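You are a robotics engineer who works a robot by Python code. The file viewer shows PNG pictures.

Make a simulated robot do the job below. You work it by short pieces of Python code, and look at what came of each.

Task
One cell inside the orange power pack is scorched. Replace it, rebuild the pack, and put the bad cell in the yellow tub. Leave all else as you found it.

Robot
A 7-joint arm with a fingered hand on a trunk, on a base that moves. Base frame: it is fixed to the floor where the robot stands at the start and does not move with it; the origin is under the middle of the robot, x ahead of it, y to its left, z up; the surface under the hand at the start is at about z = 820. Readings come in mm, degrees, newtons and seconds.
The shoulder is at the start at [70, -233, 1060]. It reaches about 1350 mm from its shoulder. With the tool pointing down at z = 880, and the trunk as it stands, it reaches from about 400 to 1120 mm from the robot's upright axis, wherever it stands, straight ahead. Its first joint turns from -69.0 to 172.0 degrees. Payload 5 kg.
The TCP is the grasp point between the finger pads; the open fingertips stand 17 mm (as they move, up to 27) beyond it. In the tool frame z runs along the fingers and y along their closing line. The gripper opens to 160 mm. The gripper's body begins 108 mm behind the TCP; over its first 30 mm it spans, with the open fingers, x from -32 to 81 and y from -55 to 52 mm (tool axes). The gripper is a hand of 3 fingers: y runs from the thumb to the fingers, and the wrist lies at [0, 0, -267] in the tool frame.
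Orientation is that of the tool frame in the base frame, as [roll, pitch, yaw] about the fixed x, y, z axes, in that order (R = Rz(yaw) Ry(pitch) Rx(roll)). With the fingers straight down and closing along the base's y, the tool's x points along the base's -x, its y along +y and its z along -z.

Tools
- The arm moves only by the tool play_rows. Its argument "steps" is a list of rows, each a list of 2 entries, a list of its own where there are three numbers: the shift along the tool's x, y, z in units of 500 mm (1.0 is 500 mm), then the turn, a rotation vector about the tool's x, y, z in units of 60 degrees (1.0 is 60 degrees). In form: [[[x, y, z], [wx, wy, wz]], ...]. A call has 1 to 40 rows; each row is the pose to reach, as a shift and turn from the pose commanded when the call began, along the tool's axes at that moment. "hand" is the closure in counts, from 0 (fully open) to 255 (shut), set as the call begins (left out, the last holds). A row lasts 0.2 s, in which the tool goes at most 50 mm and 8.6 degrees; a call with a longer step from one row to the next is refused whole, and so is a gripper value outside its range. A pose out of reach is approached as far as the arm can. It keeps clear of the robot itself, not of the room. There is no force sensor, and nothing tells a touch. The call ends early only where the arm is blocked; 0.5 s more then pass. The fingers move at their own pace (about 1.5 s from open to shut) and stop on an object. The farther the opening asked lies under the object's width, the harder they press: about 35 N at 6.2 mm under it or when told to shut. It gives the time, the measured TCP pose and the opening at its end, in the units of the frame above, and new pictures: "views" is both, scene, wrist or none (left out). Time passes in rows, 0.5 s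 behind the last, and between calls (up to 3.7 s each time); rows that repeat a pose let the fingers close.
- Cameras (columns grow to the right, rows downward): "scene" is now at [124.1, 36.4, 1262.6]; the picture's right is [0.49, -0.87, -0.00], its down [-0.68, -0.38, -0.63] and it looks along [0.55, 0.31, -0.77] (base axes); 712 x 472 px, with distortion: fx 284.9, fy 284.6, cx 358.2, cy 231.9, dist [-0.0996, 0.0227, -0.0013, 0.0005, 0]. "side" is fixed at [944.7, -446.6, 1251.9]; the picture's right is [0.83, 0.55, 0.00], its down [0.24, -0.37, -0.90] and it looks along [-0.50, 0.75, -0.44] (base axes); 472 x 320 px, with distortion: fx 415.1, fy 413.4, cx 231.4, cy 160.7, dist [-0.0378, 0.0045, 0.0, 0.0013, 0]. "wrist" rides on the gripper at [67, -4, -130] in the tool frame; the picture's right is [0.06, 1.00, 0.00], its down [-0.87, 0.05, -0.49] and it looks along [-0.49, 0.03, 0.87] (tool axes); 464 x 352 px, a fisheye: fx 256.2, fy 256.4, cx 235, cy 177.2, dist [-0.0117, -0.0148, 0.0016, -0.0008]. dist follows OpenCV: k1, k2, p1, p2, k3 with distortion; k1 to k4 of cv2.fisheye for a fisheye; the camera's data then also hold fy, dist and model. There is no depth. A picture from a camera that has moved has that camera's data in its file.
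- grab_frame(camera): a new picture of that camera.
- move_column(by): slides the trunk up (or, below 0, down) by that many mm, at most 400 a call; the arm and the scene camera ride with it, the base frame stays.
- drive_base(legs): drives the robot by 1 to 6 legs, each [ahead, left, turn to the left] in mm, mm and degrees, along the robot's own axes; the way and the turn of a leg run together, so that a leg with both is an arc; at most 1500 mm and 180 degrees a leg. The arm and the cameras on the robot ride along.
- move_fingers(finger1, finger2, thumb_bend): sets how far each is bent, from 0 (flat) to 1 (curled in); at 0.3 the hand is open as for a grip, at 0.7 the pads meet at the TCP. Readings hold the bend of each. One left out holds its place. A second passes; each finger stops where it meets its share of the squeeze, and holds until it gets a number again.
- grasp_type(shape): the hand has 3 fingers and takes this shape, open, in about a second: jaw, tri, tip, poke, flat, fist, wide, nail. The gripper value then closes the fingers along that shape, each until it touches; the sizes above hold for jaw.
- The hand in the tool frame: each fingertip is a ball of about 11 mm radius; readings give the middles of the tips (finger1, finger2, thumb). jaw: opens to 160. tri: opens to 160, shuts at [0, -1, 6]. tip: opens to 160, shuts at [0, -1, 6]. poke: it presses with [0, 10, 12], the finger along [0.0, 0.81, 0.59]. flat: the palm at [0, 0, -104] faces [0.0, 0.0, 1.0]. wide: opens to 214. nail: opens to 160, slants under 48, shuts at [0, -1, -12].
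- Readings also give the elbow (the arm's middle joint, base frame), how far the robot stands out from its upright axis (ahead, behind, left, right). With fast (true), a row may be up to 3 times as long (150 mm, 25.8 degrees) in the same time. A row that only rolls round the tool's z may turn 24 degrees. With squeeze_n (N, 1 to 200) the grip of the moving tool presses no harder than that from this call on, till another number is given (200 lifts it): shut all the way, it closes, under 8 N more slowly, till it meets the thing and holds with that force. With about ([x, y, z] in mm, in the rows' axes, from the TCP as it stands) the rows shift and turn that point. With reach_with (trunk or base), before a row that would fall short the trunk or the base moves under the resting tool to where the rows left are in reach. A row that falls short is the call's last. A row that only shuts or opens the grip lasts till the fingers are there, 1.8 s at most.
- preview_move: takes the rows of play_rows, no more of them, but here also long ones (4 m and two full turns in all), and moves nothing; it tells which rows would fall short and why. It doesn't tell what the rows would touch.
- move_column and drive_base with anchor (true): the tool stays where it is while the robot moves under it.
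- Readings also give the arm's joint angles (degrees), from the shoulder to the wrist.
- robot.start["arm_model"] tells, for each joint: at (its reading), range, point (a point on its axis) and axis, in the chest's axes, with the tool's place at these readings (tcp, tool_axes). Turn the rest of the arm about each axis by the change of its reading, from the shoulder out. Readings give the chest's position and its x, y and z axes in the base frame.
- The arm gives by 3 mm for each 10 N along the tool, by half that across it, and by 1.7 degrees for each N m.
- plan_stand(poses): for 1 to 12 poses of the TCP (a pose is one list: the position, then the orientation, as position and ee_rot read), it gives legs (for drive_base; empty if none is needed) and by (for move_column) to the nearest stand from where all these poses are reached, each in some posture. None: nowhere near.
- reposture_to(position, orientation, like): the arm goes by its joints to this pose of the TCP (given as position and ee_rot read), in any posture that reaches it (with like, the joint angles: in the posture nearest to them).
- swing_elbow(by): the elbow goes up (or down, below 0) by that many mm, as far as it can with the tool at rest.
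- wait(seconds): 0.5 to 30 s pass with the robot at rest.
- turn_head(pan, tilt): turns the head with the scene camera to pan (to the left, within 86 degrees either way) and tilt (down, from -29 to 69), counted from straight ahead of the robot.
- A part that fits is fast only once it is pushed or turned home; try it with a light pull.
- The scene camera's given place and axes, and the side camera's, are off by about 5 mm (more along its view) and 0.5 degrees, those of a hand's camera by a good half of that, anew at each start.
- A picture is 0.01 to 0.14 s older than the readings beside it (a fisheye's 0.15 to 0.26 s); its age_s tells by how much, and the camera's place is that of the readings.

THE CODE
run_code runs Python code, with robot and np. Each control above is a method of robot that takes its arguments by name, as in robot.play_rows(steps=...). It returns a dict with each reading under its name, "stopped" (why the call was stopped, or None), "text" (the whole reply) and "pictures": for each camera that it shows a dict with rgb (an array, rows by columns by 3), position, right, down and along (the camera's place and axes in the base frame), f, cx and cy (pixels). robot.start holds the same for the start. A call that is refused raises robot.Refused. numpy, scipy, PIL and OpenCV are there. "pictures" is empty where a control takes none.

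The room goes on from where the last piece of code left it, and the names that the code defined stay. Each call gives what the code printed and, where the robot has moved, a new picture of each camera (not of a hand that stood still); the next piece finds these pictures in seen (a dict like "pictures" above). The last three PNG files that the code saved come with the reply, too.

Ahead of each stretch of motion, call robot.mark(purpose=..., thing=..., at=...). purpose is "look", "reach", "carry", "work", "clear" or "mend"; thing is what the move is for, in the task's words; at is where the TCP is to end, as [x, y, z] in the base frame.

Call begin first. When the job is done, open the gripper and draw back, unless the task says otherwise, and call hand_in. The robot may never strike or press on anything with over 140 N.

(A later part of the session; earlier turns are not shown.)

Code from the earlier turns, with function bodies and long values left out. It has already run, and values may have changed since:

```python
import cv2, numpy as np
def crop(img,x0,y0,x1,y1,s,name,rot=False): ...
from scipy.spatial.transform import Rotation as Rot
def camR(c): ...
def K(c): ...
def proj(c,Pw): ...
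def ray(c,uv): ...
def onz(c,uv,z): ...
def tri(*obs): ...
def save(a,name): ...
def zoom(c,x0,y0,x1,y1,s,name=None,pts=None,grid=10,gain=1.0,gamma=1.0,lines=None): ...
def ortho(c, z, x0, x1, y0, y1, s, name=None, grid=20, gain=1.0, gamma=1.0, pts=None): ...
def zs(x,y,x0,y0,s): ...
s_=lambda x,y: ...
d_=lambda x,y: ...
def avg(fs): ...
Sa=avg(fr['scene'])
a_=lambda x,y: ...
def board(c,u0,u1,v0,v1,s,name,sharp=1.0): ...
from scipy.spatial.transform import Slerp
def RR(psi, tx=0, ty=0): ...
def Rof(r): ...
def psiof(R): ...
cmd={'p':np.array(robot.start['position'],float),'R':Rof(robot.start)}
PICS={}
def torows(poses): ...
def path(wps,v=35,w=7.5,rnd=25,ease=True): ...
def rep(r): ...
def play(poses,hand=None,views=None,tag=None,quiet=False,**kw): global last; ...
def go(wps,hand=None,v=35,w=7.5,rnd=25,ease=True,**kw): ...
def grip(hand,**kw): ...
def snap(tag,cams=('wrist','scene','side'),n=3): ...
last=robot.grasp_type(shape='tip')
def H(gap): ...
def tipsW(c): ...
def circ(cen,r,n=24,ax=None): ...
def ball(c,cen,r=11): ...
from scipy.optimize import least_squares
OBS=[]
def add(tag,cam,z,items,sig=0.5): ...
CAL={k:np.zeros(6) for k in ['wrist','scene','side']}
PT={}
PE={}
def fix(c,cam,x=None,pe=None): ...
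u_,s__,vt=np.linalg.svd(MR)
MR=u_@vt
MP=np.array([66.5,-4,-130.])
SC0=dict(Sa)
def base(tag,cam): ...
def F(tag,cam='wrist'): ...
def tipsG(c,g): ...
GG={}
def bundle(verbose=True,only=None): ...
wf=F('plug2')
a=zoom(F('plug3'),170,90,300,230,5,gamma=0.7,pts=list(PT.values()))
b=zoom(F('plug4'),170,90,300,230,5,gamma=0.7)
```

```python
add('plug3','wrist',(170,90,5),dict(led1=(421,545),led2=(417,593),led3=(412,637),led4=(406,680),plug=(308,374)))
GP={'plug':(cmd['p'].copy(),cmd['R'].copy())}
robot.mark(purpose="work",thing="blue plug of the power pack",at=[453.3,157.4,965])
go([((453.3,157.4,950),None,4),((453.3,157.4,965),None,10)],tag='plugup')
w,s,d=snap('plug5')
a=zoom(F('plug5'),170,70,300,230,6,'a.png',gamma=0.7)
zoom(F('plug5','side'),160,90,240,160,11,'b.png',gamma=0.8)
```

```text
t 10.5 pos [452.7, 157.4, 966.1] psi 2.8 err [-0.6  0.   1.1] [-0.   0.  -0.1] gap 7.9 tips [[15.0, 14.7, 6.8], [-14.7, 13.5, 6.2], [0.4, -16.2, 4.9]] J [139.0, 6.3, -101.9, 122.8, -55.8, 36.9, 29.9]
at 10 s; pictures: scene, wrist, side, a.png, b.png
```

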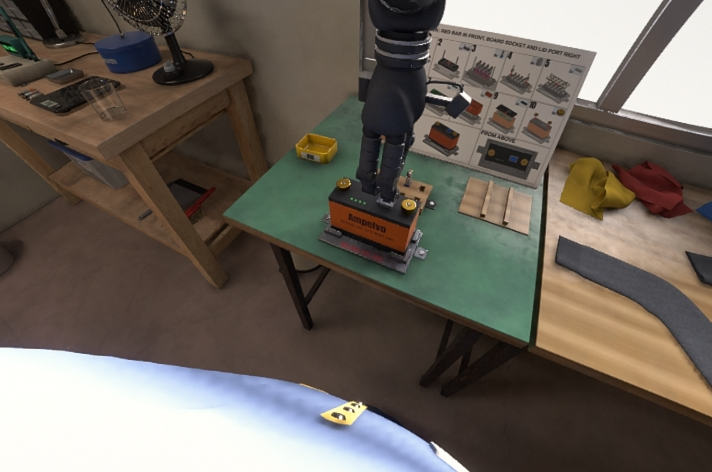

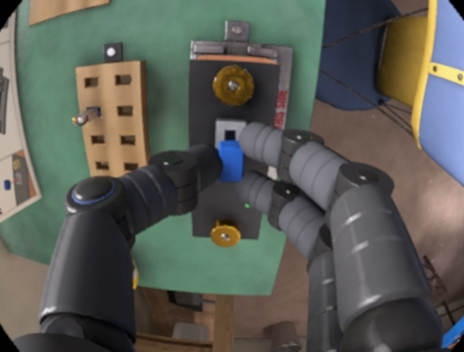

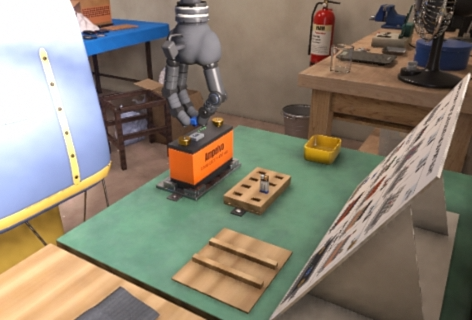

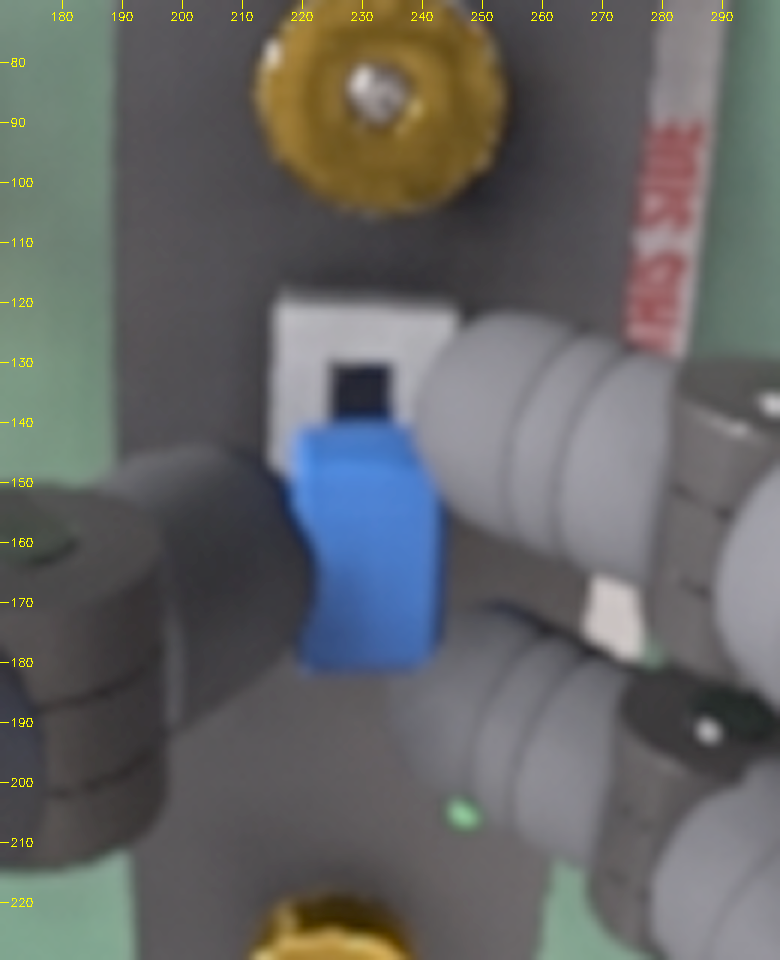

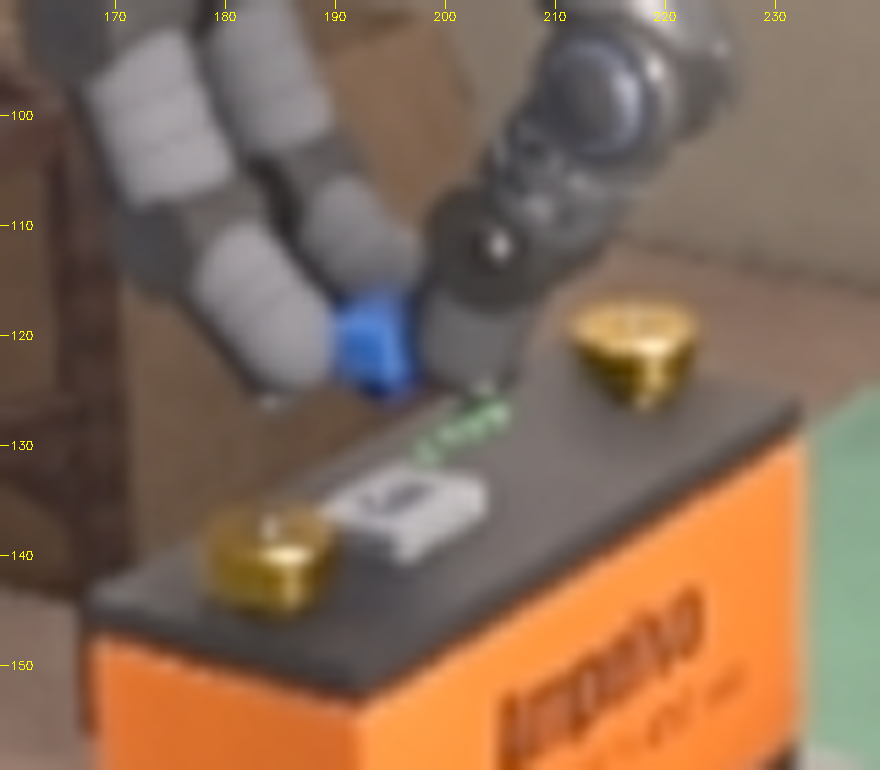

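```python
robot.mark(purpose="carry",thing="blue plug of the power pack",at=[530,-15,838])
go([((455,150,978),None),((520,10,960),None),((530,-15,900),None),((530,-15,848),None,15)],rnd=40,tag='plugcarry')
w,s,d=snap('plug6')
zoom(F('plug6'),170,70,300,230,6,'a.png',gamma=0.7)
def around(c,p,r,s,name=None,**k):
    u,v=proj(c,p)[0].round().astype(int); h,w_=c['rgb'].shape[:2]
    x0=int(np.clip(u-r,0,w_-2*r)); y0=int(np.clip(v-r,0,h-2*r))
    return zoom(c,x0,y0,x0+2*r,y0+2*r,s,name,**k)
save(np.hstack([around(F('plug6',k),cmd['p'],25,14,gamma=0.7) for k in ['side','scene']]),'b.png')
```

```text
t 13.3 pos [529.6, -14.1, 848.6] psi 2.9 err [-0.4  0.9  0.6] [-0.1   0.09 -0.  ] gap 7.8 tips [[15.0, 13.7, 5.0], [-14.7, 13.5, 6.2], [0.4, -16.2, 4.9]] J [131.8, 20.4, -116.7, 131.1, -57.0, 22.6, 15.2]
at 13 s; pictures: scene, wrist, side, a.png, b.png
```

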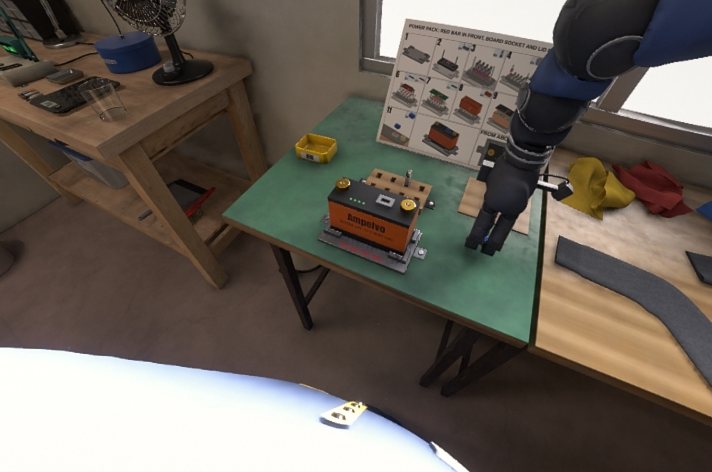

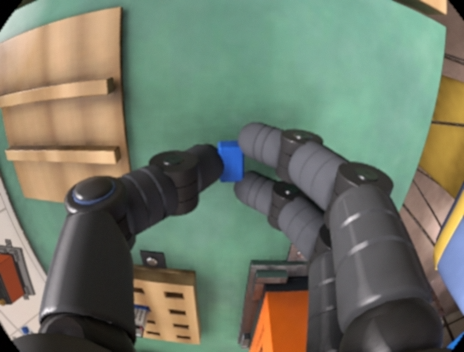

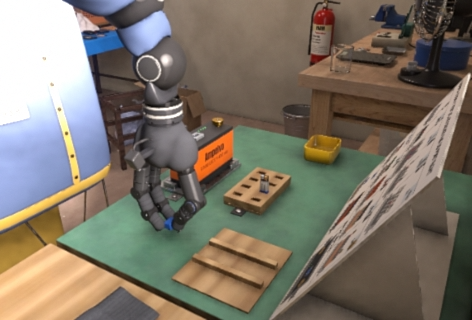

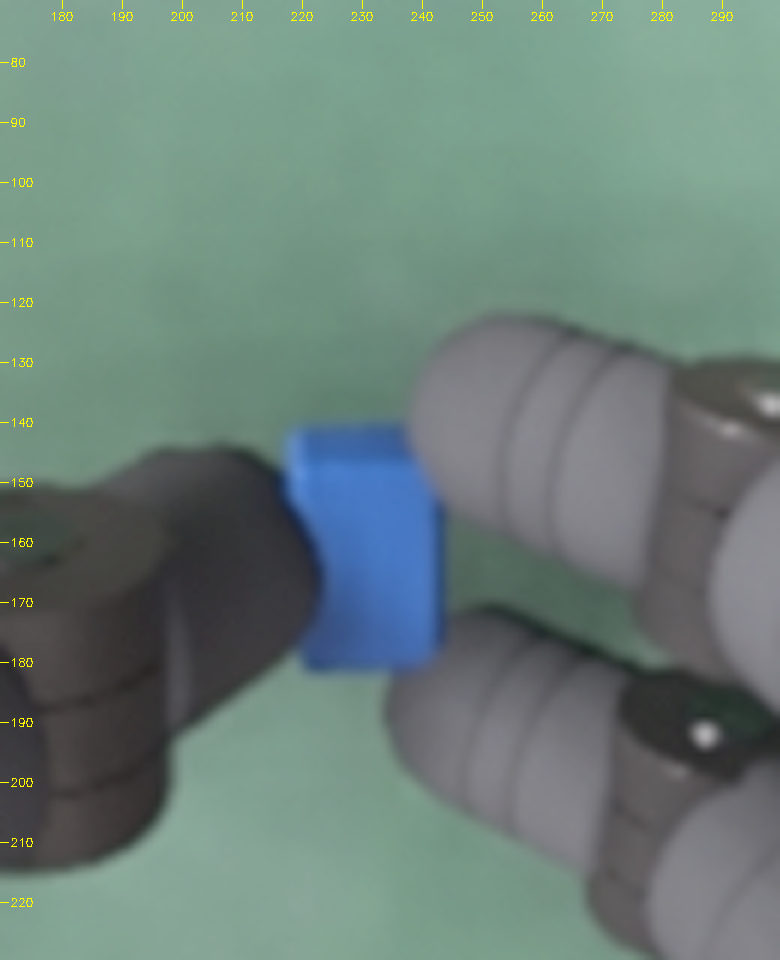

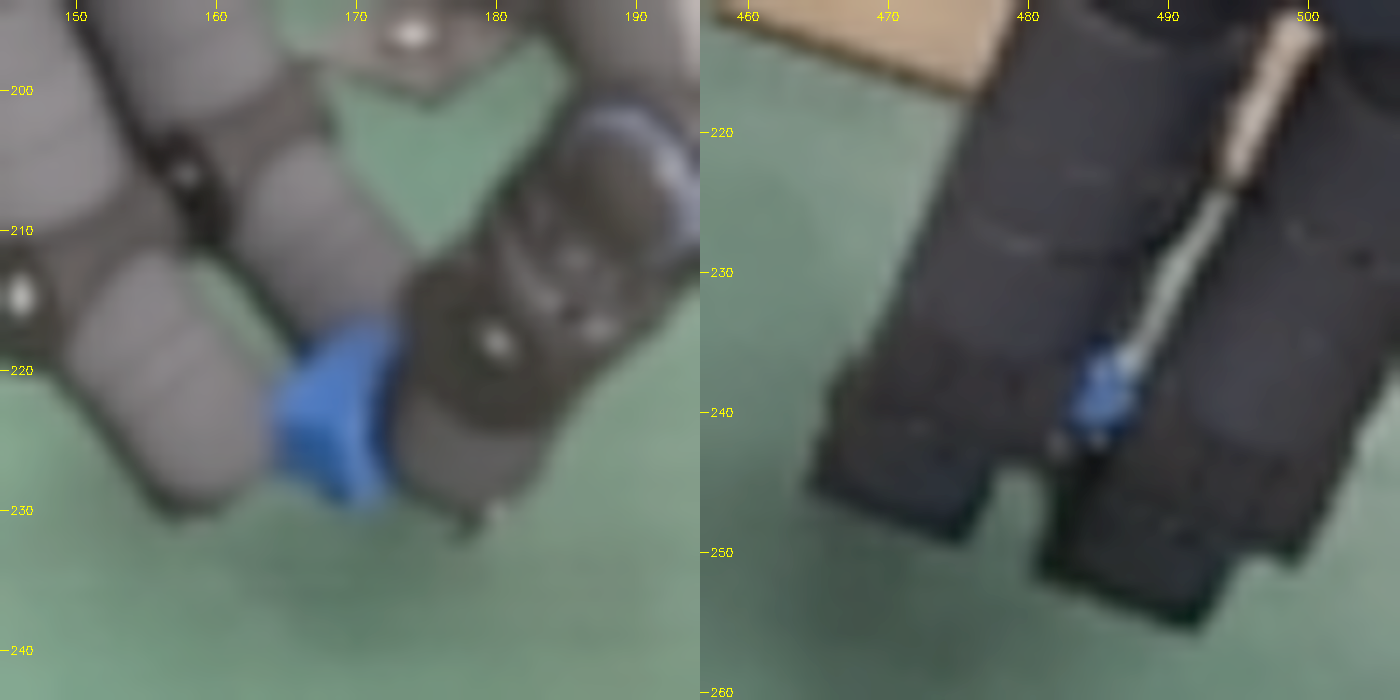

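```python
wf=F('plug6')
zoom(wf,0,0,160,220,5,'a.png',gamma=0.8,pts=list(PT.values()))
zoom(wf,110,230,330,352,6,'b.png',gamma=0.7,pts=list(PT.values()))
zoom(F('start','side'),165,220,300,320,8,'c.png',gamma=0.9,pts=list(PT.values()))
```

```text
at 13 s; pictures: a.png, b.png, c.png
```

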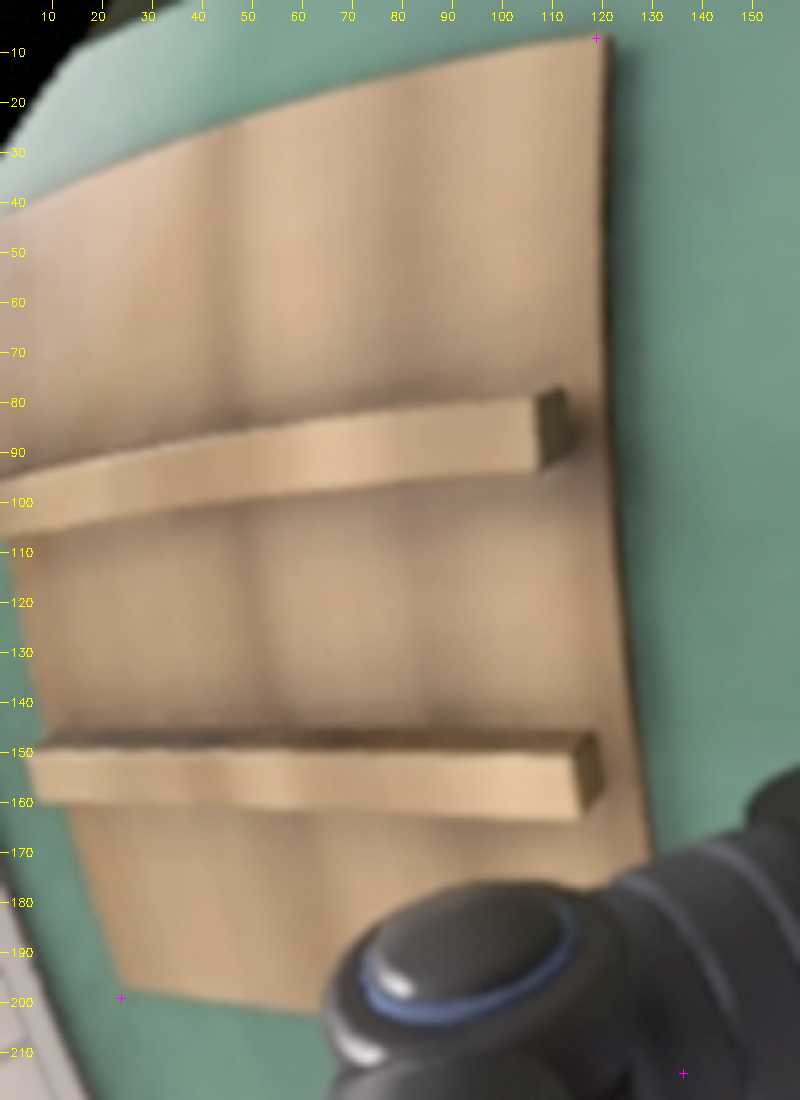

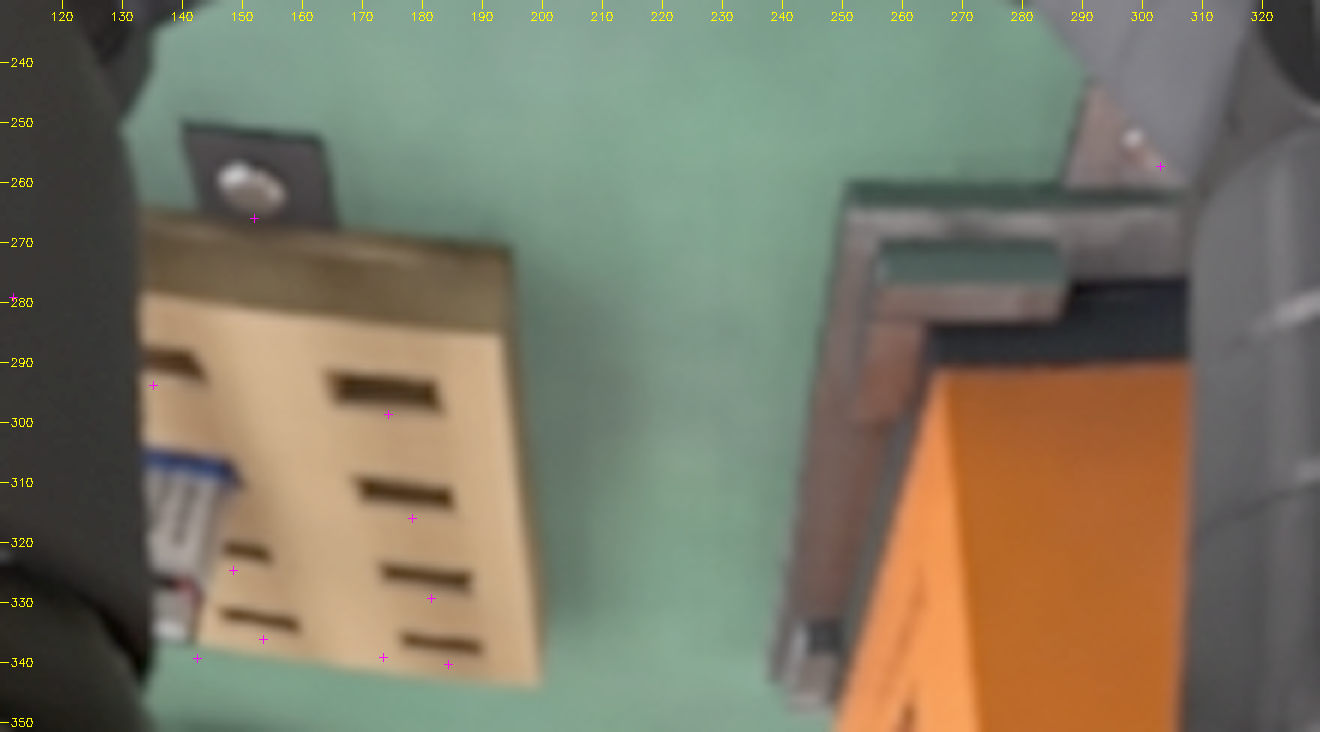

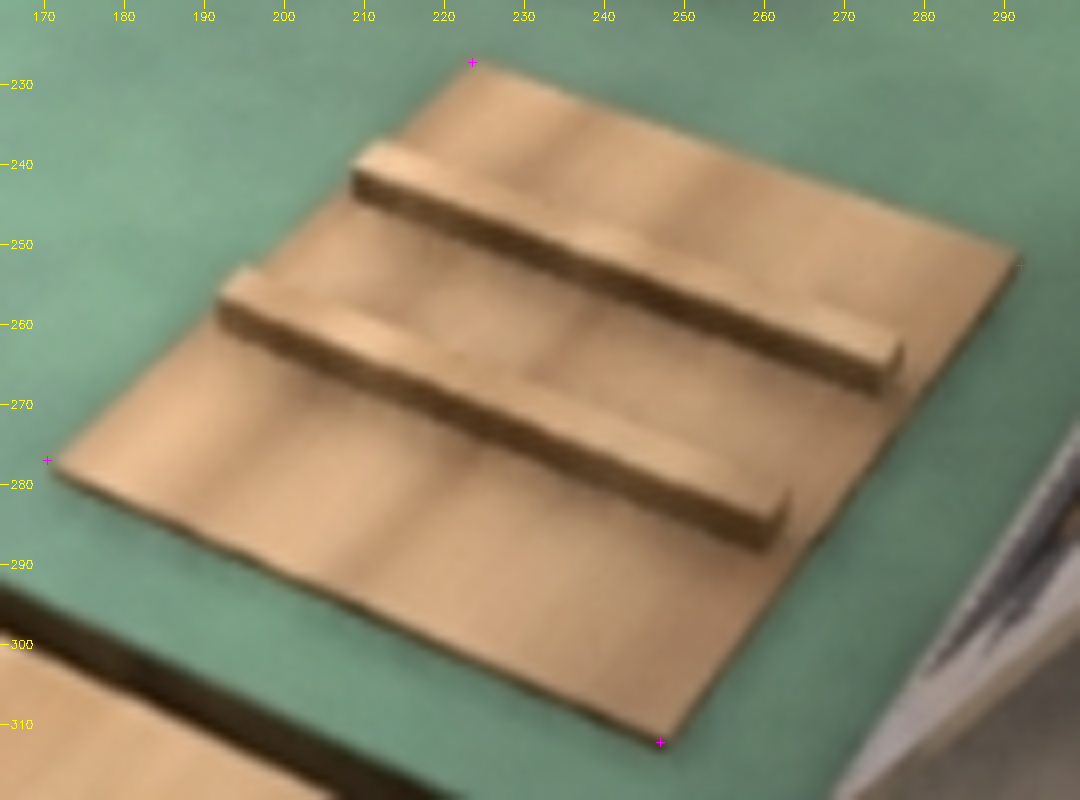

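```python
add('plug6','wrist',(0,0,5),dict(restFR=(606,33),restBL=(121,987),railRFr=(534,396),railRFl=(537,470),railLFr=(571,754),railLFl=(577,821),railLBr=(30,753),railLBl=(38,801)))
add('plug6','wrist',(110,230,6),dict(rboltR=(251,188),hF1=(385,391),hF2=(405,493),hF3=(427,576),hF4=(441,644),hB4=(260,619),rackFR=(503,335),rackFL=(541,688),rackFRb=(512,246),baseBRb=(847,181)))
add('start','side',(165,220,8),dict(restFL=(473,58),restFR=(50,463),restBR=(665,742),restBL=(1019,253),railRFr=(217,292),railRFl=(243,264),railLFr=(352,166),railLFl=(376,140),railLBr=(885,364),railLBl=(902,338)))
add('start','side',(150,105,8),dict(rackFR=(590,724),rackFL=(858,494),rackFRb=(592,783),baseBRb=(373,768)))
add('plug2','wrist',(60,0,6),dict(rboltR=(290,319),hB1=(172,503),hF1=(362,486),hF2=(376,676),hF3=(395,853),hB3=(213,852),hB4=(241,1008),rackBR=(75,414),rackFR=(467,368),rackFRb=(501,369)))
bundle()
```

```text
wrist [ 1.49 -2.06  3.94 -0.61  0.09  0.05]
scene [ 8.35 -0.84 -4.33 -0.04  0.19  0.31]
side [-2.09  3.46 -5.12 -0.09 -0.07 -0.46]
baseBRb [501.4  93.1 817.2]; boltR [458.2  77.2 821.2]; hB1 [610.9 136.5 836.9]; hB3 [607.2 204.9 837.4]; hB4 [605.8 239.3 837.2]; hF1 [570.9 134.7 836.4]; hF2 [569.  169.  836.7]; hF3 [567.  202.8 837.2]; hF4 [565.7 237.4 837.4]; led1 [434.8 190.3 918.8]; led2 [434.2 198.6 918.7]; led3 [433.8 206.7 918.7]; led4 [433.4 214.7 918.9]; lidBL [478.4 256.8 917.7]; lidBR [485.7 105.  917.7]; lidFL [417.9 252.7 919.2]; lidFR [426.6 101.5 917.5]; nutL [448.9 239.4 932.7]; nutR [455.6 117.9 932.6]; plug [453.7 157.4 935.2]; rackBL [624.7 260.2 837. ]; rackBR [632.2 118.5 836.9]; rackFL [544.3 254.2 838.6]; rackFR [551.4 114.  836.5]; rackFRb [551.8 115.6 817.8]; railLBl [728.1   6.3 829.9]; railLBr [728.6  -2.3 828.9]; railLFl [ 6.081e+02 -6.000e-01  8.310e+02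]; railLFr [608.5 -10.  829.9]; railRFl [610.3 -48.6 830.8]; railRFr [610.8 -57.8 830.1]; rboltL [583.6 269.5 824.4]; rboltR [592.8 104.5 821.9]; restBL [730.8  52.7 820.7]; restBR [738.9 -97.8 819.5]; restFL [600.4  45.7 821.1]; restFR [ 608.  -104.2  819.8]; 
PE {'overplug': [0.14, -0.59, -0.25, -0.09, 0.0, 0.05], 'plug2': [-0.54, 0.28, 0.19, 0.01, 0.05, -0.04], 'plug3': [-0.02, 0.24, 0.09, 0.02, -0.0, -0.01], 'plug6': [-0.17, 0.07, 0.32, 0.03, 0.0, 0.06], 'start': [0.43, 0.05, -0.15, 0.01, -0.12, -0.03]} {'overplug': np.float64(30.6), 'plug2': np.float64(21.1)}
rms 0.36 [(('overplug', 'wrist', 'tip2'), [-0.3, 2.4]), (('overplug', 'wrist', 'tip0'), [-0.1, 1.1]), (('plug2', 'wrist', 'tip0'), [0.5, -1.3]), (('plug2', 'wrist', 'tip1'), [-1.1, -3.3]), (('plug2', 'wrist', 'tip2'), [-1.3, -0.7]), (('plug2', 'side', 'tip2'), [-1.4, -0.6])]
at 13 s; pictures: none, as the robot has not moved
```

```python
go([((530,-15,835),None)],v=5,tag='plugset')
w,s,d=snap('plug7')
save(np.hstack([zoom(F(t),190,110,280,210,7,gamma=0.7) for t in ['plug6','plug7']]),'a.png')
save(np.hstack([around(F('plug7',k),cmd['p'],25,14,gamma=0.7) for k in ['side','scene']]),'b.png')
```

```text
t 14.2 pos [529.9, -12.8, 839.0] psi 2.8 err [-0.1  2.2  4. ] [-0.1 -0.  -0.1] gap 8.2 tips [[15.0, 13.7, 5.0], [-15.2, 12.5, 6.7], [0.4, -16.2, 4.9]] J [131.2, 19.9, -117.6, 131.2, -56.3, 21.5, 15.4]
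at 14 s; pictures: scene, wrist, side, a.png, b.png
```

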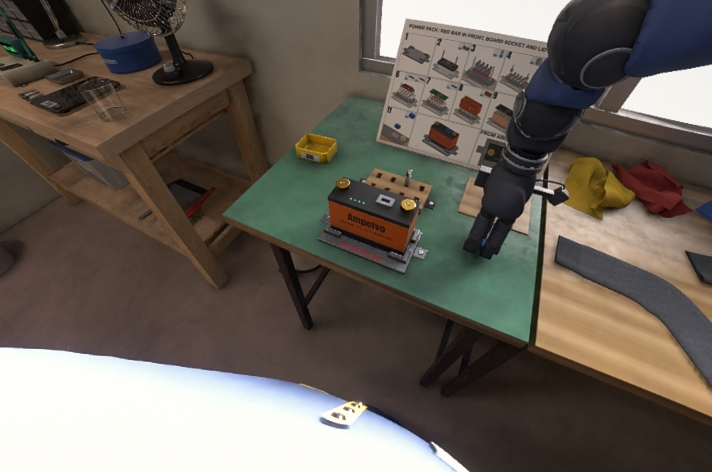

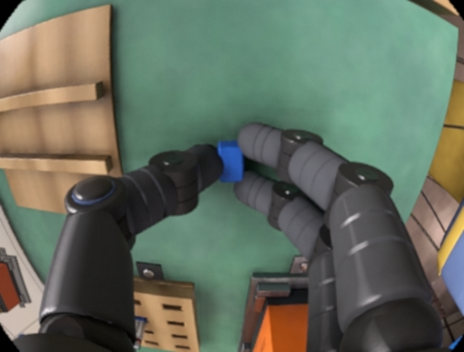

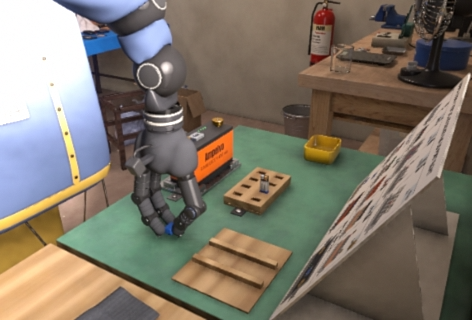

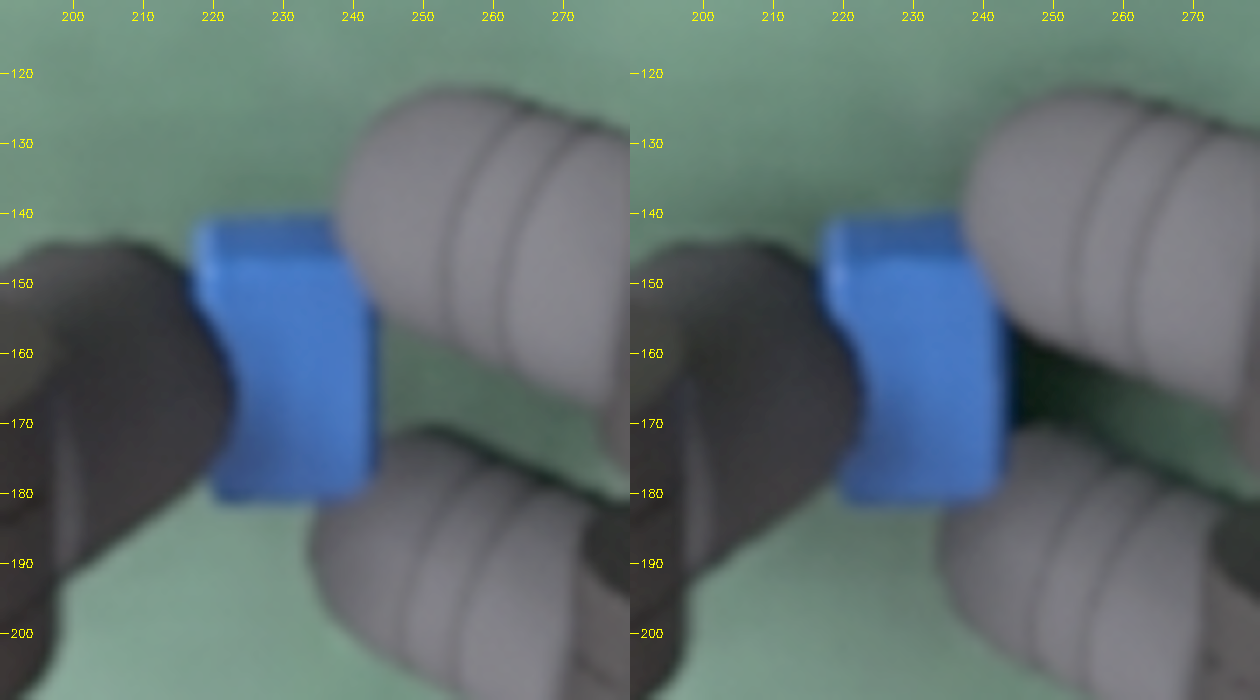

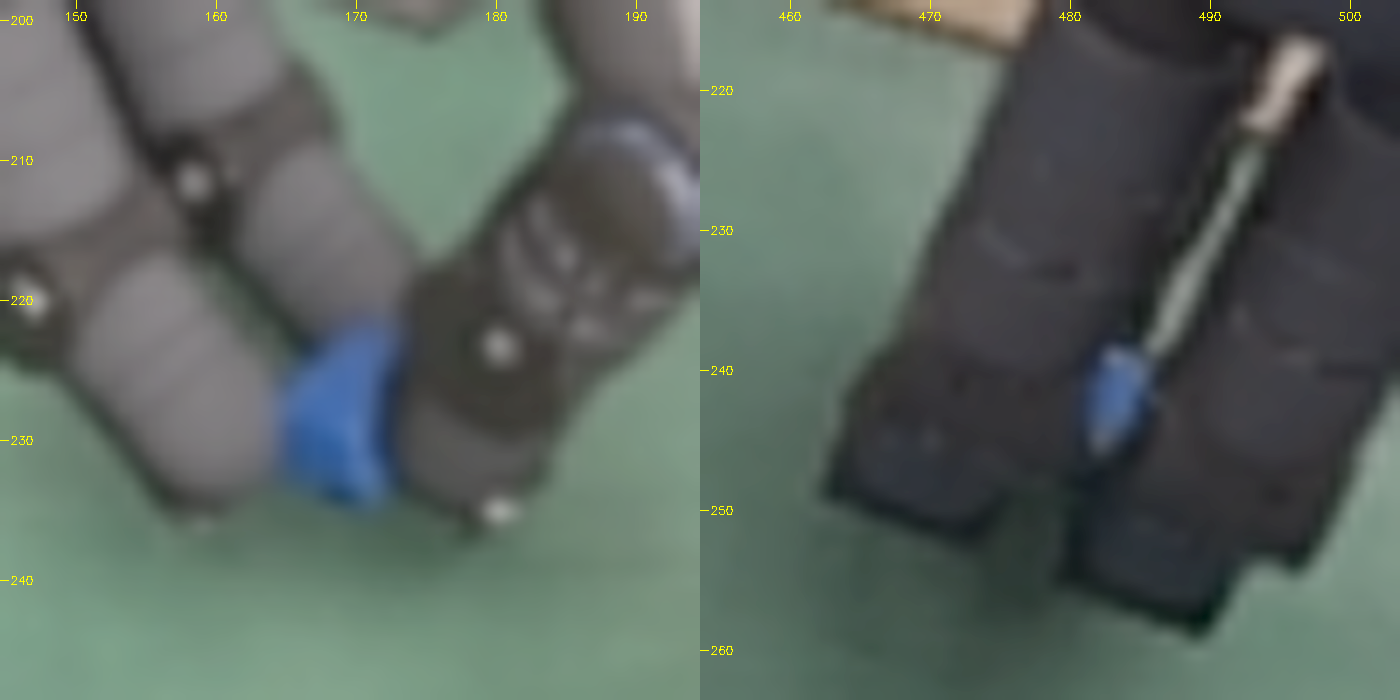

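```python
def patch(c,Pp,r=9,s=4,blur=0):
    g=(np.arange(int(2*r*s))-r*s+.5)/s; X,Y=np.meshgrid(g,g,indexing='ij')
    uv=proj(c,np.c_[Pp[0]+X.ravel(),Pp[1]+Y.ravel(),np.full(X.size,Pp[2])]).astype(np.float32)
    ok=(uv[:,0].min()>=0)and(uv[:,1].min()>=0)and(uv[:,0].max()<c['rgb'].shape[1])and(uv[:,1].max()<c['rgb'].shape[0])
    return cv2.remap(c['rgb'].astype(np.float32),uv[:,0].reshape(X.shape),uv[:,1].reshape(X.shape),cv2.INTER_CUBIC,borderMode=cv2.BORDER_REPLICATE),ok
def match(cref,cnew,Pp,r=7,sr=6,s=4):
    a,ok=patch(cref,Pp,r,s); b,ok2=patch(cnew,Pp,r+sr,s)
    if not ok: return None
    m=cv2.matchTemplate(b,a,cv2.TM_CCOEFF_NORMED); i,j=np.unravel_index(m.argmax(),m.shape)
    if i in(0,m.shape[0]-1) or j in(0,m.shape[1]-1): return None
    di=.5*(m[i-1,j]-m[i+1,j])/(m[i-1,j]-2*m[i,j]+m[i+1,j]); dj=.5*(m[i,j-1]-m[i,j+1])/(m[i,j-1]-2*m[i,j]+m[i,j+1])
    return np.array([(i+di)/s-sr,(j+dj)/s-sr,0]),m[i,j]
def locate(tag,ref,pts=None,thr=0.93,show=False,r=7):
    cr=F(ref); cn=fix(base(tag,'wrist'),'wrist'); Ps=[];U=[];N=[]
    for n,Pp in (PT if pts is None else pts).items():
        m=match(cr,cn,np.array(Pp,float),r=r)
        if m and m[1]>thr: Ps.append(Pp); U.append(proj(cn,Pp+m[0])[0]); N.append(n)
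    Ps=np.array(Ps);U=np.array(U); b=base(tag,'wrist')
    def cam(x):
        Rx=Rot.from_rotvec(np.radians(x[3:])).as_matrix(); c=fix(b,'wrist'); o=dict(c)
        o['position']=b['cp']+x[:3]+Rx@(c['position']-b['cp']); o['right'],o['down'],o['along']=(Rx@camR(c)).T; return o
    f=lambda x: np.r_[((proj(cam(x),Ps)-U)/.25).ravel(),x[:3]/10,x[3:]/.4]
    sol=least_squares(f,np.zeros(6),loss='cauchy',f_scale=2); e=np.linalg.norm(proj(cam(sol.x),Ps)-U,axis=1)
    print('TCP off cmd',sol.x[:3].round(2),'rot',sol.x[3:].round(2),'n',len(Ps),'inl',(e<.6).sum(),dict(zip(N,e.round(1).tolist())) if show else '')
    return sol.x,cam(sol.x)
x,c=locate('plug7','plug6',show=True)
```

```text
TCP off cmd [ 0.09  0.49 -1.78] rot [ 0.13 -0.1   0.07] n 14 inl 13 {'hB3': 0.2, 'hB4': 0.5, 'hF1': 0.4, 'hF2': 0.3, 'hF3': 0.4, 'hF4': 0.3, 'rboltR': 0.0, 'restBL': 0.3, 'baseBRb': 0.8, 'rackFR': 0.2, 'rackFRb': 0.6, 'railLFr': 0.1, 'railRFl': 0.1, 'railRFr': 0.0}
at 14 s; pictures: none, as the robot has not moved
```

```python
print([(t,PICS[t]['wrist']['age_s'],PICS[t]['wrist']['position']) for t in PICS])
print(last['text'])
last=robot.wait(seconds=0.5); rep(last)
w,s,d=snap('plug8')
x,c=locate('plug8','plug7')
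print(w['position'],w['age_s'])
save(np.hstack([zoom(F(t,'side'),145,195,195,245,9,gamma=0.7) for t in ['plug6','plug7','plug8']]),'b.png')
```

```text
[('start', 0.187, array([ 622.3,   88.7, 1199.9])), ('overplug', 0.187, array([ 454. ,  104.7, 1137. ])), ('plug2', 0.21, array([ 458.2,   93.6, 1090.9])), ('plug3', 0.182, array([ 461.3,   92.2, 1069.1])), ('plug4', 0.19, array([ 461.5,   91. , 1070.2])), ('plug5', 0.197, array([ 460.5,   92. , 1096.4])), ('plug6', 0.211, array([537.4, -80.1, 977.4])), ('plug7', 0.199, array([537.5, -80.6, 966.9]))]
t: 14.2
position: [529.9, -12.8, 839.0]
ee_rot: [180.0, -0.1, -87.2]
finger_gap: 8.2
shape: tip
bend: [0.69, 0.69, 0.67]
fingertips: [[15.0, 13.7, 5.0], [-15.2, 12.5, 6.7], [0.4, -16.2, 4.9]]
joint angles: [131.2, 19.9, -117.6, 131.2, -56.3, 21.5, 15.4]
elbow: [487.1, -392.7, 1400.9]
joints allow a turn about the tool's z of: [160.0, -190.0]
trunk travel left (down, up): [-450.0, 490.0]
robot x, y, heading: [1.5, -3.2, 0.1]
stands out: [603.0, 280.0, 280.0, 490.0]
chest position: [3.8, -3.0, 1058.7]
chest axes: [[1.0, -0.0001, -0.0035], [0.0001, 1.0, 0.0027], [0.0035, -0.0027, 1.0]]
head pan, tilt: [29.4, 50.6]
t 14.7 pos [530.0, -12.8, 839.0] psi 2.8 err [0.  2.2 4. ] [-0.2  -0.01 -0.1 ] gap 8.2 tips [[15.0, 13.7, 5.0], [-15.2, 12.5, 6.7], [0.4, -16.2, 4.9]] J [131.2, 19.9, -117.6, 131.2, -56.3, 21.5, 15.4]  
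TCP off cmd [ 0.02  0.36 -0.15] rot [-0.09  0.04  0.  ] n 20 inl 20 
[537.6 -80.5 966.9] 0.211
at 15 s; pictures: scene, wrist, side, b.png
```

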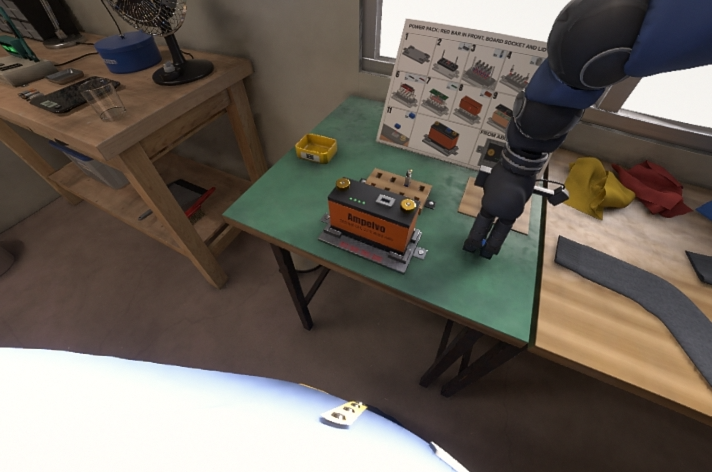

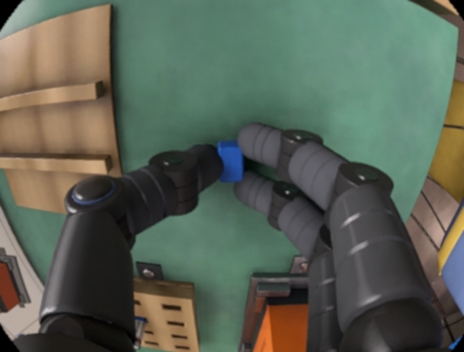

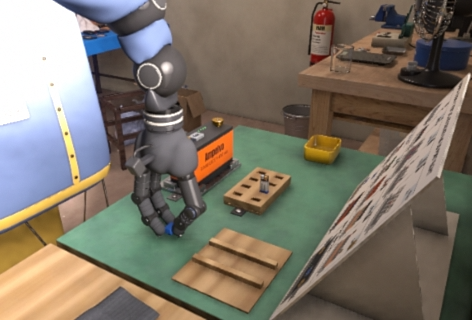

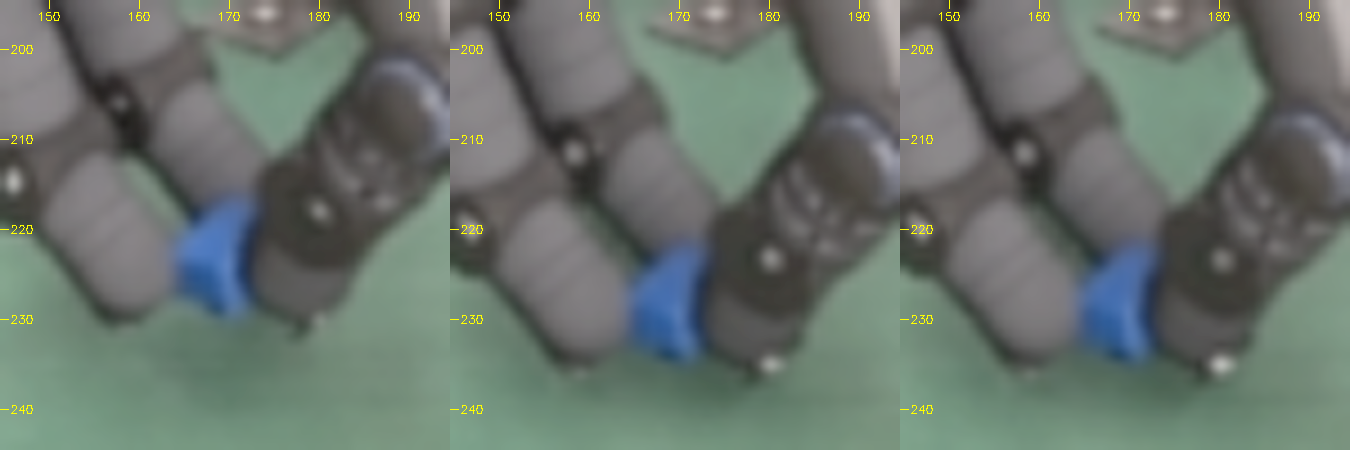

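```python
def go(wps,hand=None,v=35,w=7.5,rnd=25,ease=True,settle=True,pre=0,**kw):
    ps=path(wps,v,w,rnd,ease)
    if settle:  # soft landing: split the last step so that the arm is at rest when the pictures are taken
        p0,R0_=ps[-2] if len(ps)>1 else (cmd['p'],cmd['R']); p1,R1=ps[-1]
        Rm=Slerp([0,1],Rot.from_matrix([R0_,R1]))(0.95).as_matrix()
        ps=ps[:-1]+[(p0+.95*(p1-p0),Rm),(p1,R1)]
    ps=[(cmd['p'],cmd['R'])]*pre+ps
    assert len(ps)<=40,len(ps)
    return play(ps,hand,**kw)
robot.mark(purpose="clear",thing="blue plug of the power pack",at=[530,-15,870])
p=cmd['p'].copy(); R=cmd['R']
play([(p+[0,0,1.5],R),(p+[0,0,2.5],R),(p+[0,0,3],R),(p+[0,0,8],R),(p+[0,0,18],R),(p+[0,0,29],R),(p+[0,0,34.7],R),(p+[0,0,35],R)],hand=H(38),tag='plugrel')
w,s,d=snap('plug9')
zoom(F('plug9'),170,70,300,230,6,'a.png',gamma=0.7)
save(np.hstack([around(F('plug9',k),[530,-15,830],25,14,gamma=0.7) for k in ['side','scene']]),'b.png')
```

```text
t 16.6 pos [529.1, -13.3, 871.8] psi 2.8 err [-0.9  1.7  1.8] [-0.09 -0.1  -0.1 ] gap 38.7 tips [[15.6, 29.9, 6.4], [-15.7, 29.9, 6.3], [-0.3, -30.3, 4.8]] J [133.9, 20.8, -116.3, 130.7, -56.9, 25.2, 14.9]
at 17 s; pictures: scene, wrist, side, a.png, b.png
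```

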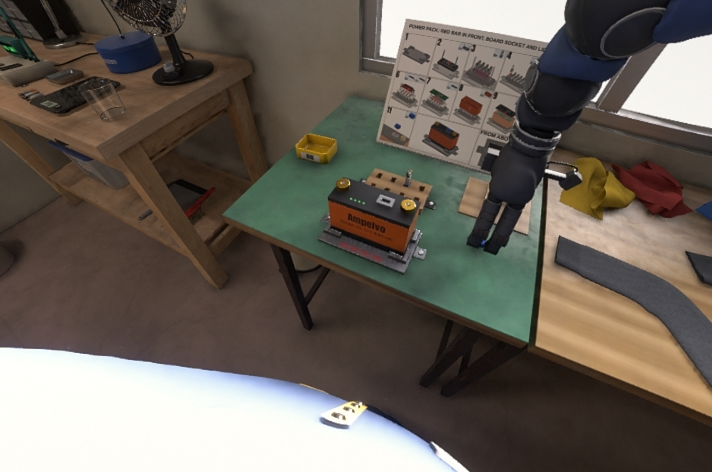

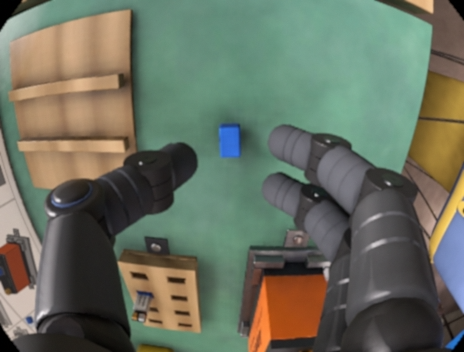

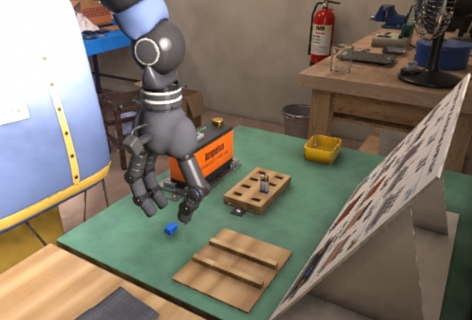

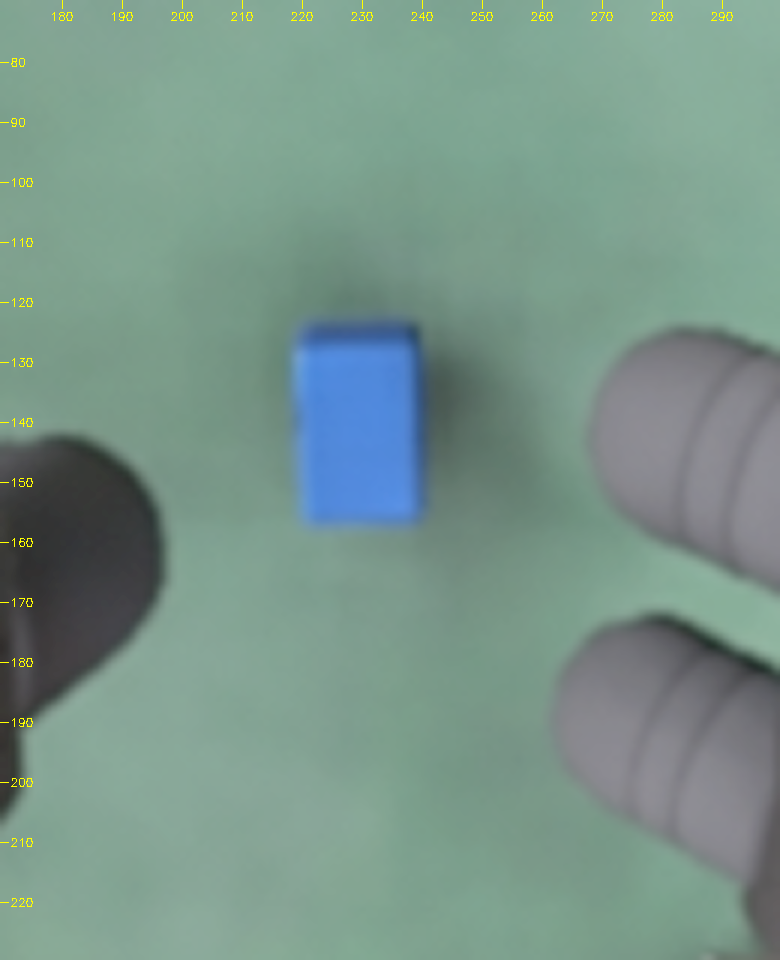

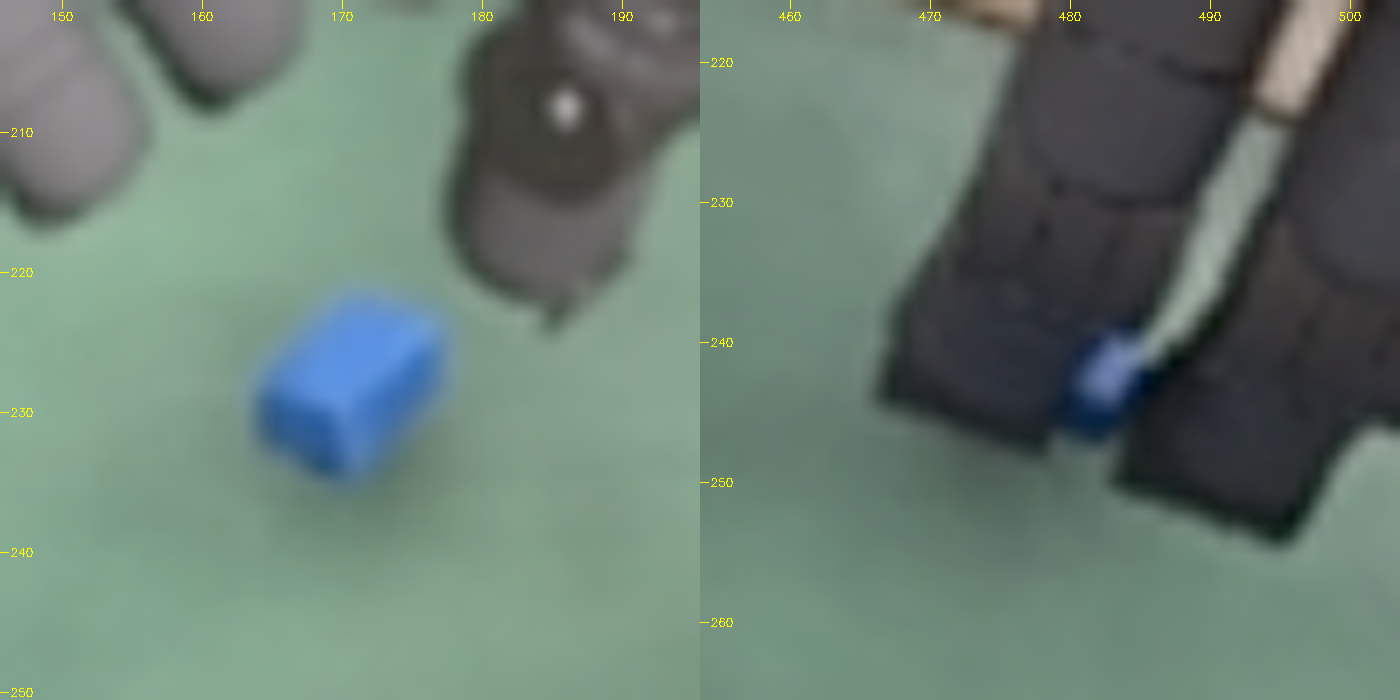

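```python
LOOSE={'overplug':(3,.8),'plug2':(3,.1),'plug3':(2,.1),'plug6':(4,.1),'plug5':(3,.1),'plug8':(3,.1)}
def auto(tag,ref,thr=0.94,names=None,r=7):
    x,cn=locate(tag,ref,thr=thr); cr=F(ref); k=0
    seen_={o[2]:o[3] for o in OBS if o[0]==ref and o[1]=='wrist' and not o[2].startswith('tip')}
    for n,uv in seen_.items():
        if names is not None and n not in names: continue
        if n not in PT: continue
        Pp=onz(cr,uv,PT[n][2]); m=match(cr,cn,Pp,sr=2,r=r)
        if m and m[1]>thr: add(tag,'wrist',None,{n:proj(cn,Pp+m[0])[0]},0.5); k+=1
    print('added',k)
import inspect
def bundle(verbose=True,only=None):
    names=sorted({o[2] for o in OBS if not o[2].startswith('tip')})
    views=sorted({o[:2] for o in OBS if o[1]!='side'}); gt=sorted({o[0] for o in OBS if o[2].startswith('tip')})
    for n in names:
        if n not in PT:
            ob=[(F(t,c),uv) for t,c,m,uv,sg in OBS if m==n]
            PT[n]=tri(*ob)[0] if len(ob)>1 else onz(ob[0][0],ob[0][1],850)
    cams=['wrist','scene','side']; nv=18+6*len(views); nn=nv+3*len(names)
    x0=np.r_[np.concatenate([CAL[k] for k in cams]),np.concatenate([PE.get(v,np.zeros(6)) for v in views]),np.concatenate([PT[n] for n in names]),[GG.get(t,PICS[t]['wrist']['tips'][0,1]) for t in gt]]
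    grp={}
    for o in OBS: grp.setdefault(o[:2],[]).append(o)
    B={k:base(*k) for k in grp}
    sg=[np.repeat(LOOSE.get(v[0],(.35,.07)) if v[1]=='wrist' else (.3,.05),3) for v in views]
    def un(x):
        return {k:x[6*i:6*i+6] for i,k in enumerate(cams)},{v:x[18+6*i:24+6*i] for i,v in enumerate(views)},{n:x[nv+3*i:][:3] for i,n in enumerate(names)},dict(zip(gt,x[nn:]))
    def res(x,raw=False):
        C,E,Q,G=un(x); r=[]; out=[]
        for (t,k),os_ in grp.items():
            c=fix(B[(t,k)],k,C[k],E.get((t,k)))
            pts=[tipsG(PICS[t]['wrist'],G[t])[int(o[2][3])] if o[2].startswith('tip') else Q[o[2]] for o in os_]
            uv=proj(c,pts)
            if k=='wrist':
                m=np.array([o[2].startswith('tip') for o in os_])
                if m.any(): uv[m]=proj(fix(B[(t,k)],k,C[k]),np.array(pts)[m])
            e=uv-np.array([o[3] for o in os_]); out+=[(o[:3],ee) for o,ee in zip(os_,e)]
            r.append((e/np.array([o[4] for o in os_])[:,None]).ravel())
        if raw: return out
        r.append(C['wrist']/[2,2,3,.3,.3,.3]); r.append(C['scene']/[4,4,7,.5,.5,.5]); r.append(C['side']/[4,4,7,.5,.5,.5])
        for v,s_ in zip(views,sg): r.append(E[v]/s_)
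        r.append((x[nv:]-x0[nv:])/200)
        return np.concatenate(r)
    sol=least_squares(res,x0,loss='soft_l1',f_scale=2,max_nfev=25)
    C,E,Q,G=un(sol.x); CAL.update(C); PE.update(E); PT.update(Q); GG.update(G)
    if verbose:
        np.set_printoptions(suppress=True)
        for k in cams: print(k,C[k].round(2))
        for n in names:
            if only is None or n in only: print(n,Q[n].round(1),end='; ')
        print('\nPE',{v[0]:E[v].round(2).tolist() for v in views if v[1]=='wrist'})
        out=res(sol.x,True); print('rms',np.sqrt(np.mean([e**2 for o,e in out])).round(2),[(o,e.round(1).tolist()) for o,e in out if np.abs(e).max()>1.0])
OBS[:]=[o if not o[2].startswith('tip') or o[1]!='wrist' else o[:4]+(2.5,) for o in OBS]
OBS[:]=[o for o in OBS if not (o[0]=='plug2' and o[1]=='side')]
auto('plug9','plug6')
bundle()
print(robot.preview_move(steps=torows([(np.array([455,118,975.]),RR(-120)),(np.array([455,118,938.]),RR(-120)),(np.array([455,118,938.]),RR(0)),(np.array([455,118,938.]),RR(100)),(np.array([455,118,938.]),RR(190))]))['text'])
```

```text
TCP off cmd [-0.75  0.05 -3.72] rot [ 0.3  -0.14  0.08] n 15 inl 14 
added 15
wrist [ 1.84 -0.87  5.89 -0.35  0.11 -0.02]
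scene [ 7.97 -1.85 -1.78 -0.06  0.3   0.16]
side [-0.91  1.04 -0.33 -0.19 -0.16 -0.46]
baseBRb [501.2  93.9 818.5]; boltR [458.5  77.3 822.8]; hB1 [610.4 136.6 838.3]; hB3 [606.7 204.6 838.4]; hB4 [605.2 238.8 838.3]; hF1 [570.4 134.7 838. ]; hF2 [568.7 168.8 838.1]; hF3 [566.8 202.4 838.3]; hF4 [565.4 236.7 838.5]; led1 [435.1 190.1 919.6]; led2 [434.4 198.3 919.5]; led3 [434.  206.4 919.4]; led4 [433.6 214.3 919.5]; lidBL [478.2 256.2 918.3]; lidBR [485.8 105.4 918.6]; lidFL [418.1 252.  919.8]; lidFR [426.9 101.8 918.4]; nutL [449.  238.9 933.3]; nutR [455.8 118.3 933.4]; plug [453.7 157.6 936.1]; rackBL [623.9 259.6 838.1]; rackBR [631.7 118.6 838.4]; rackFL [543.9 253.8 839.7]; rackFR [551.  114.1 838.3]; rackFRb [551.5 115.6 819.4]; railLBl [727.2   7.2 832.2]; railLBr [727.7  -1.4 831.2]; railLFl [607.9   0.4 832.9]; railLFr [608.4  -8.8 831.9]; railRFl [610.2 -47.5 832.8]; railRFr [610.8 -56.8 832.3]; rboltL [583.1 268.8 825.5]; rboltR [592.4 104.7 823.6]; restBL [729.7  53.3 822.7]; restBR [737.8 -95.8 821.4]; restFL [600.2  46.3 822.9]; restFR [ 608. -103.  822.]; 
PE {'overplug': [0.85, -1.26, 0.72, -0.09, 0.0, 0.12], 'plug2': [-0.18, -0.28, 1.54, -0.03, -0.01, -0.06], 'plug3': [0.39, 0.38, 0.22, 0.01, -0.0, -0.01], 'plug6': [0.3, -0.02, 3.5, -0.02, 0.01, 0.04], 'plug9': [-0.23, 0.04, -0.02, 0.01, 0.02, 0.04], 'start': [0.17, 0.07, 0.0, 0.01, -0.05, -0.01]}
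rms 0.39 [(('overplug', 'wrist', 'tip2'), [-1.4, 1.2]), (('overplug', 'wrist', 'tip1'), [-0.3, -1.2]), (('plug2', 'wrist', 'tip0'), [-0.1, -2.7]), (('plug2', 'wrist', 'tip1'), [-1.7, -3.9]), (('plug2', 'wrist', 'tip2'), [-2.1, -1.8])]
would fall short: row 5 (row 5: joint 5, 7 at its end (1 is at the shoulder); short by 0.0 mm and 26.0 degrees; another posture of the arm reaches the last pose; with reach_with the robot looks for a place from which the rows are in reach)
fingertips at the last pose, as now bent (base frame): [[481.0, 139.0, 933.0], [486.0, 109.0, 933.0], [424.0, 114.0, 934.0]]
at 17 s; pictures: scene, wrist, side
```

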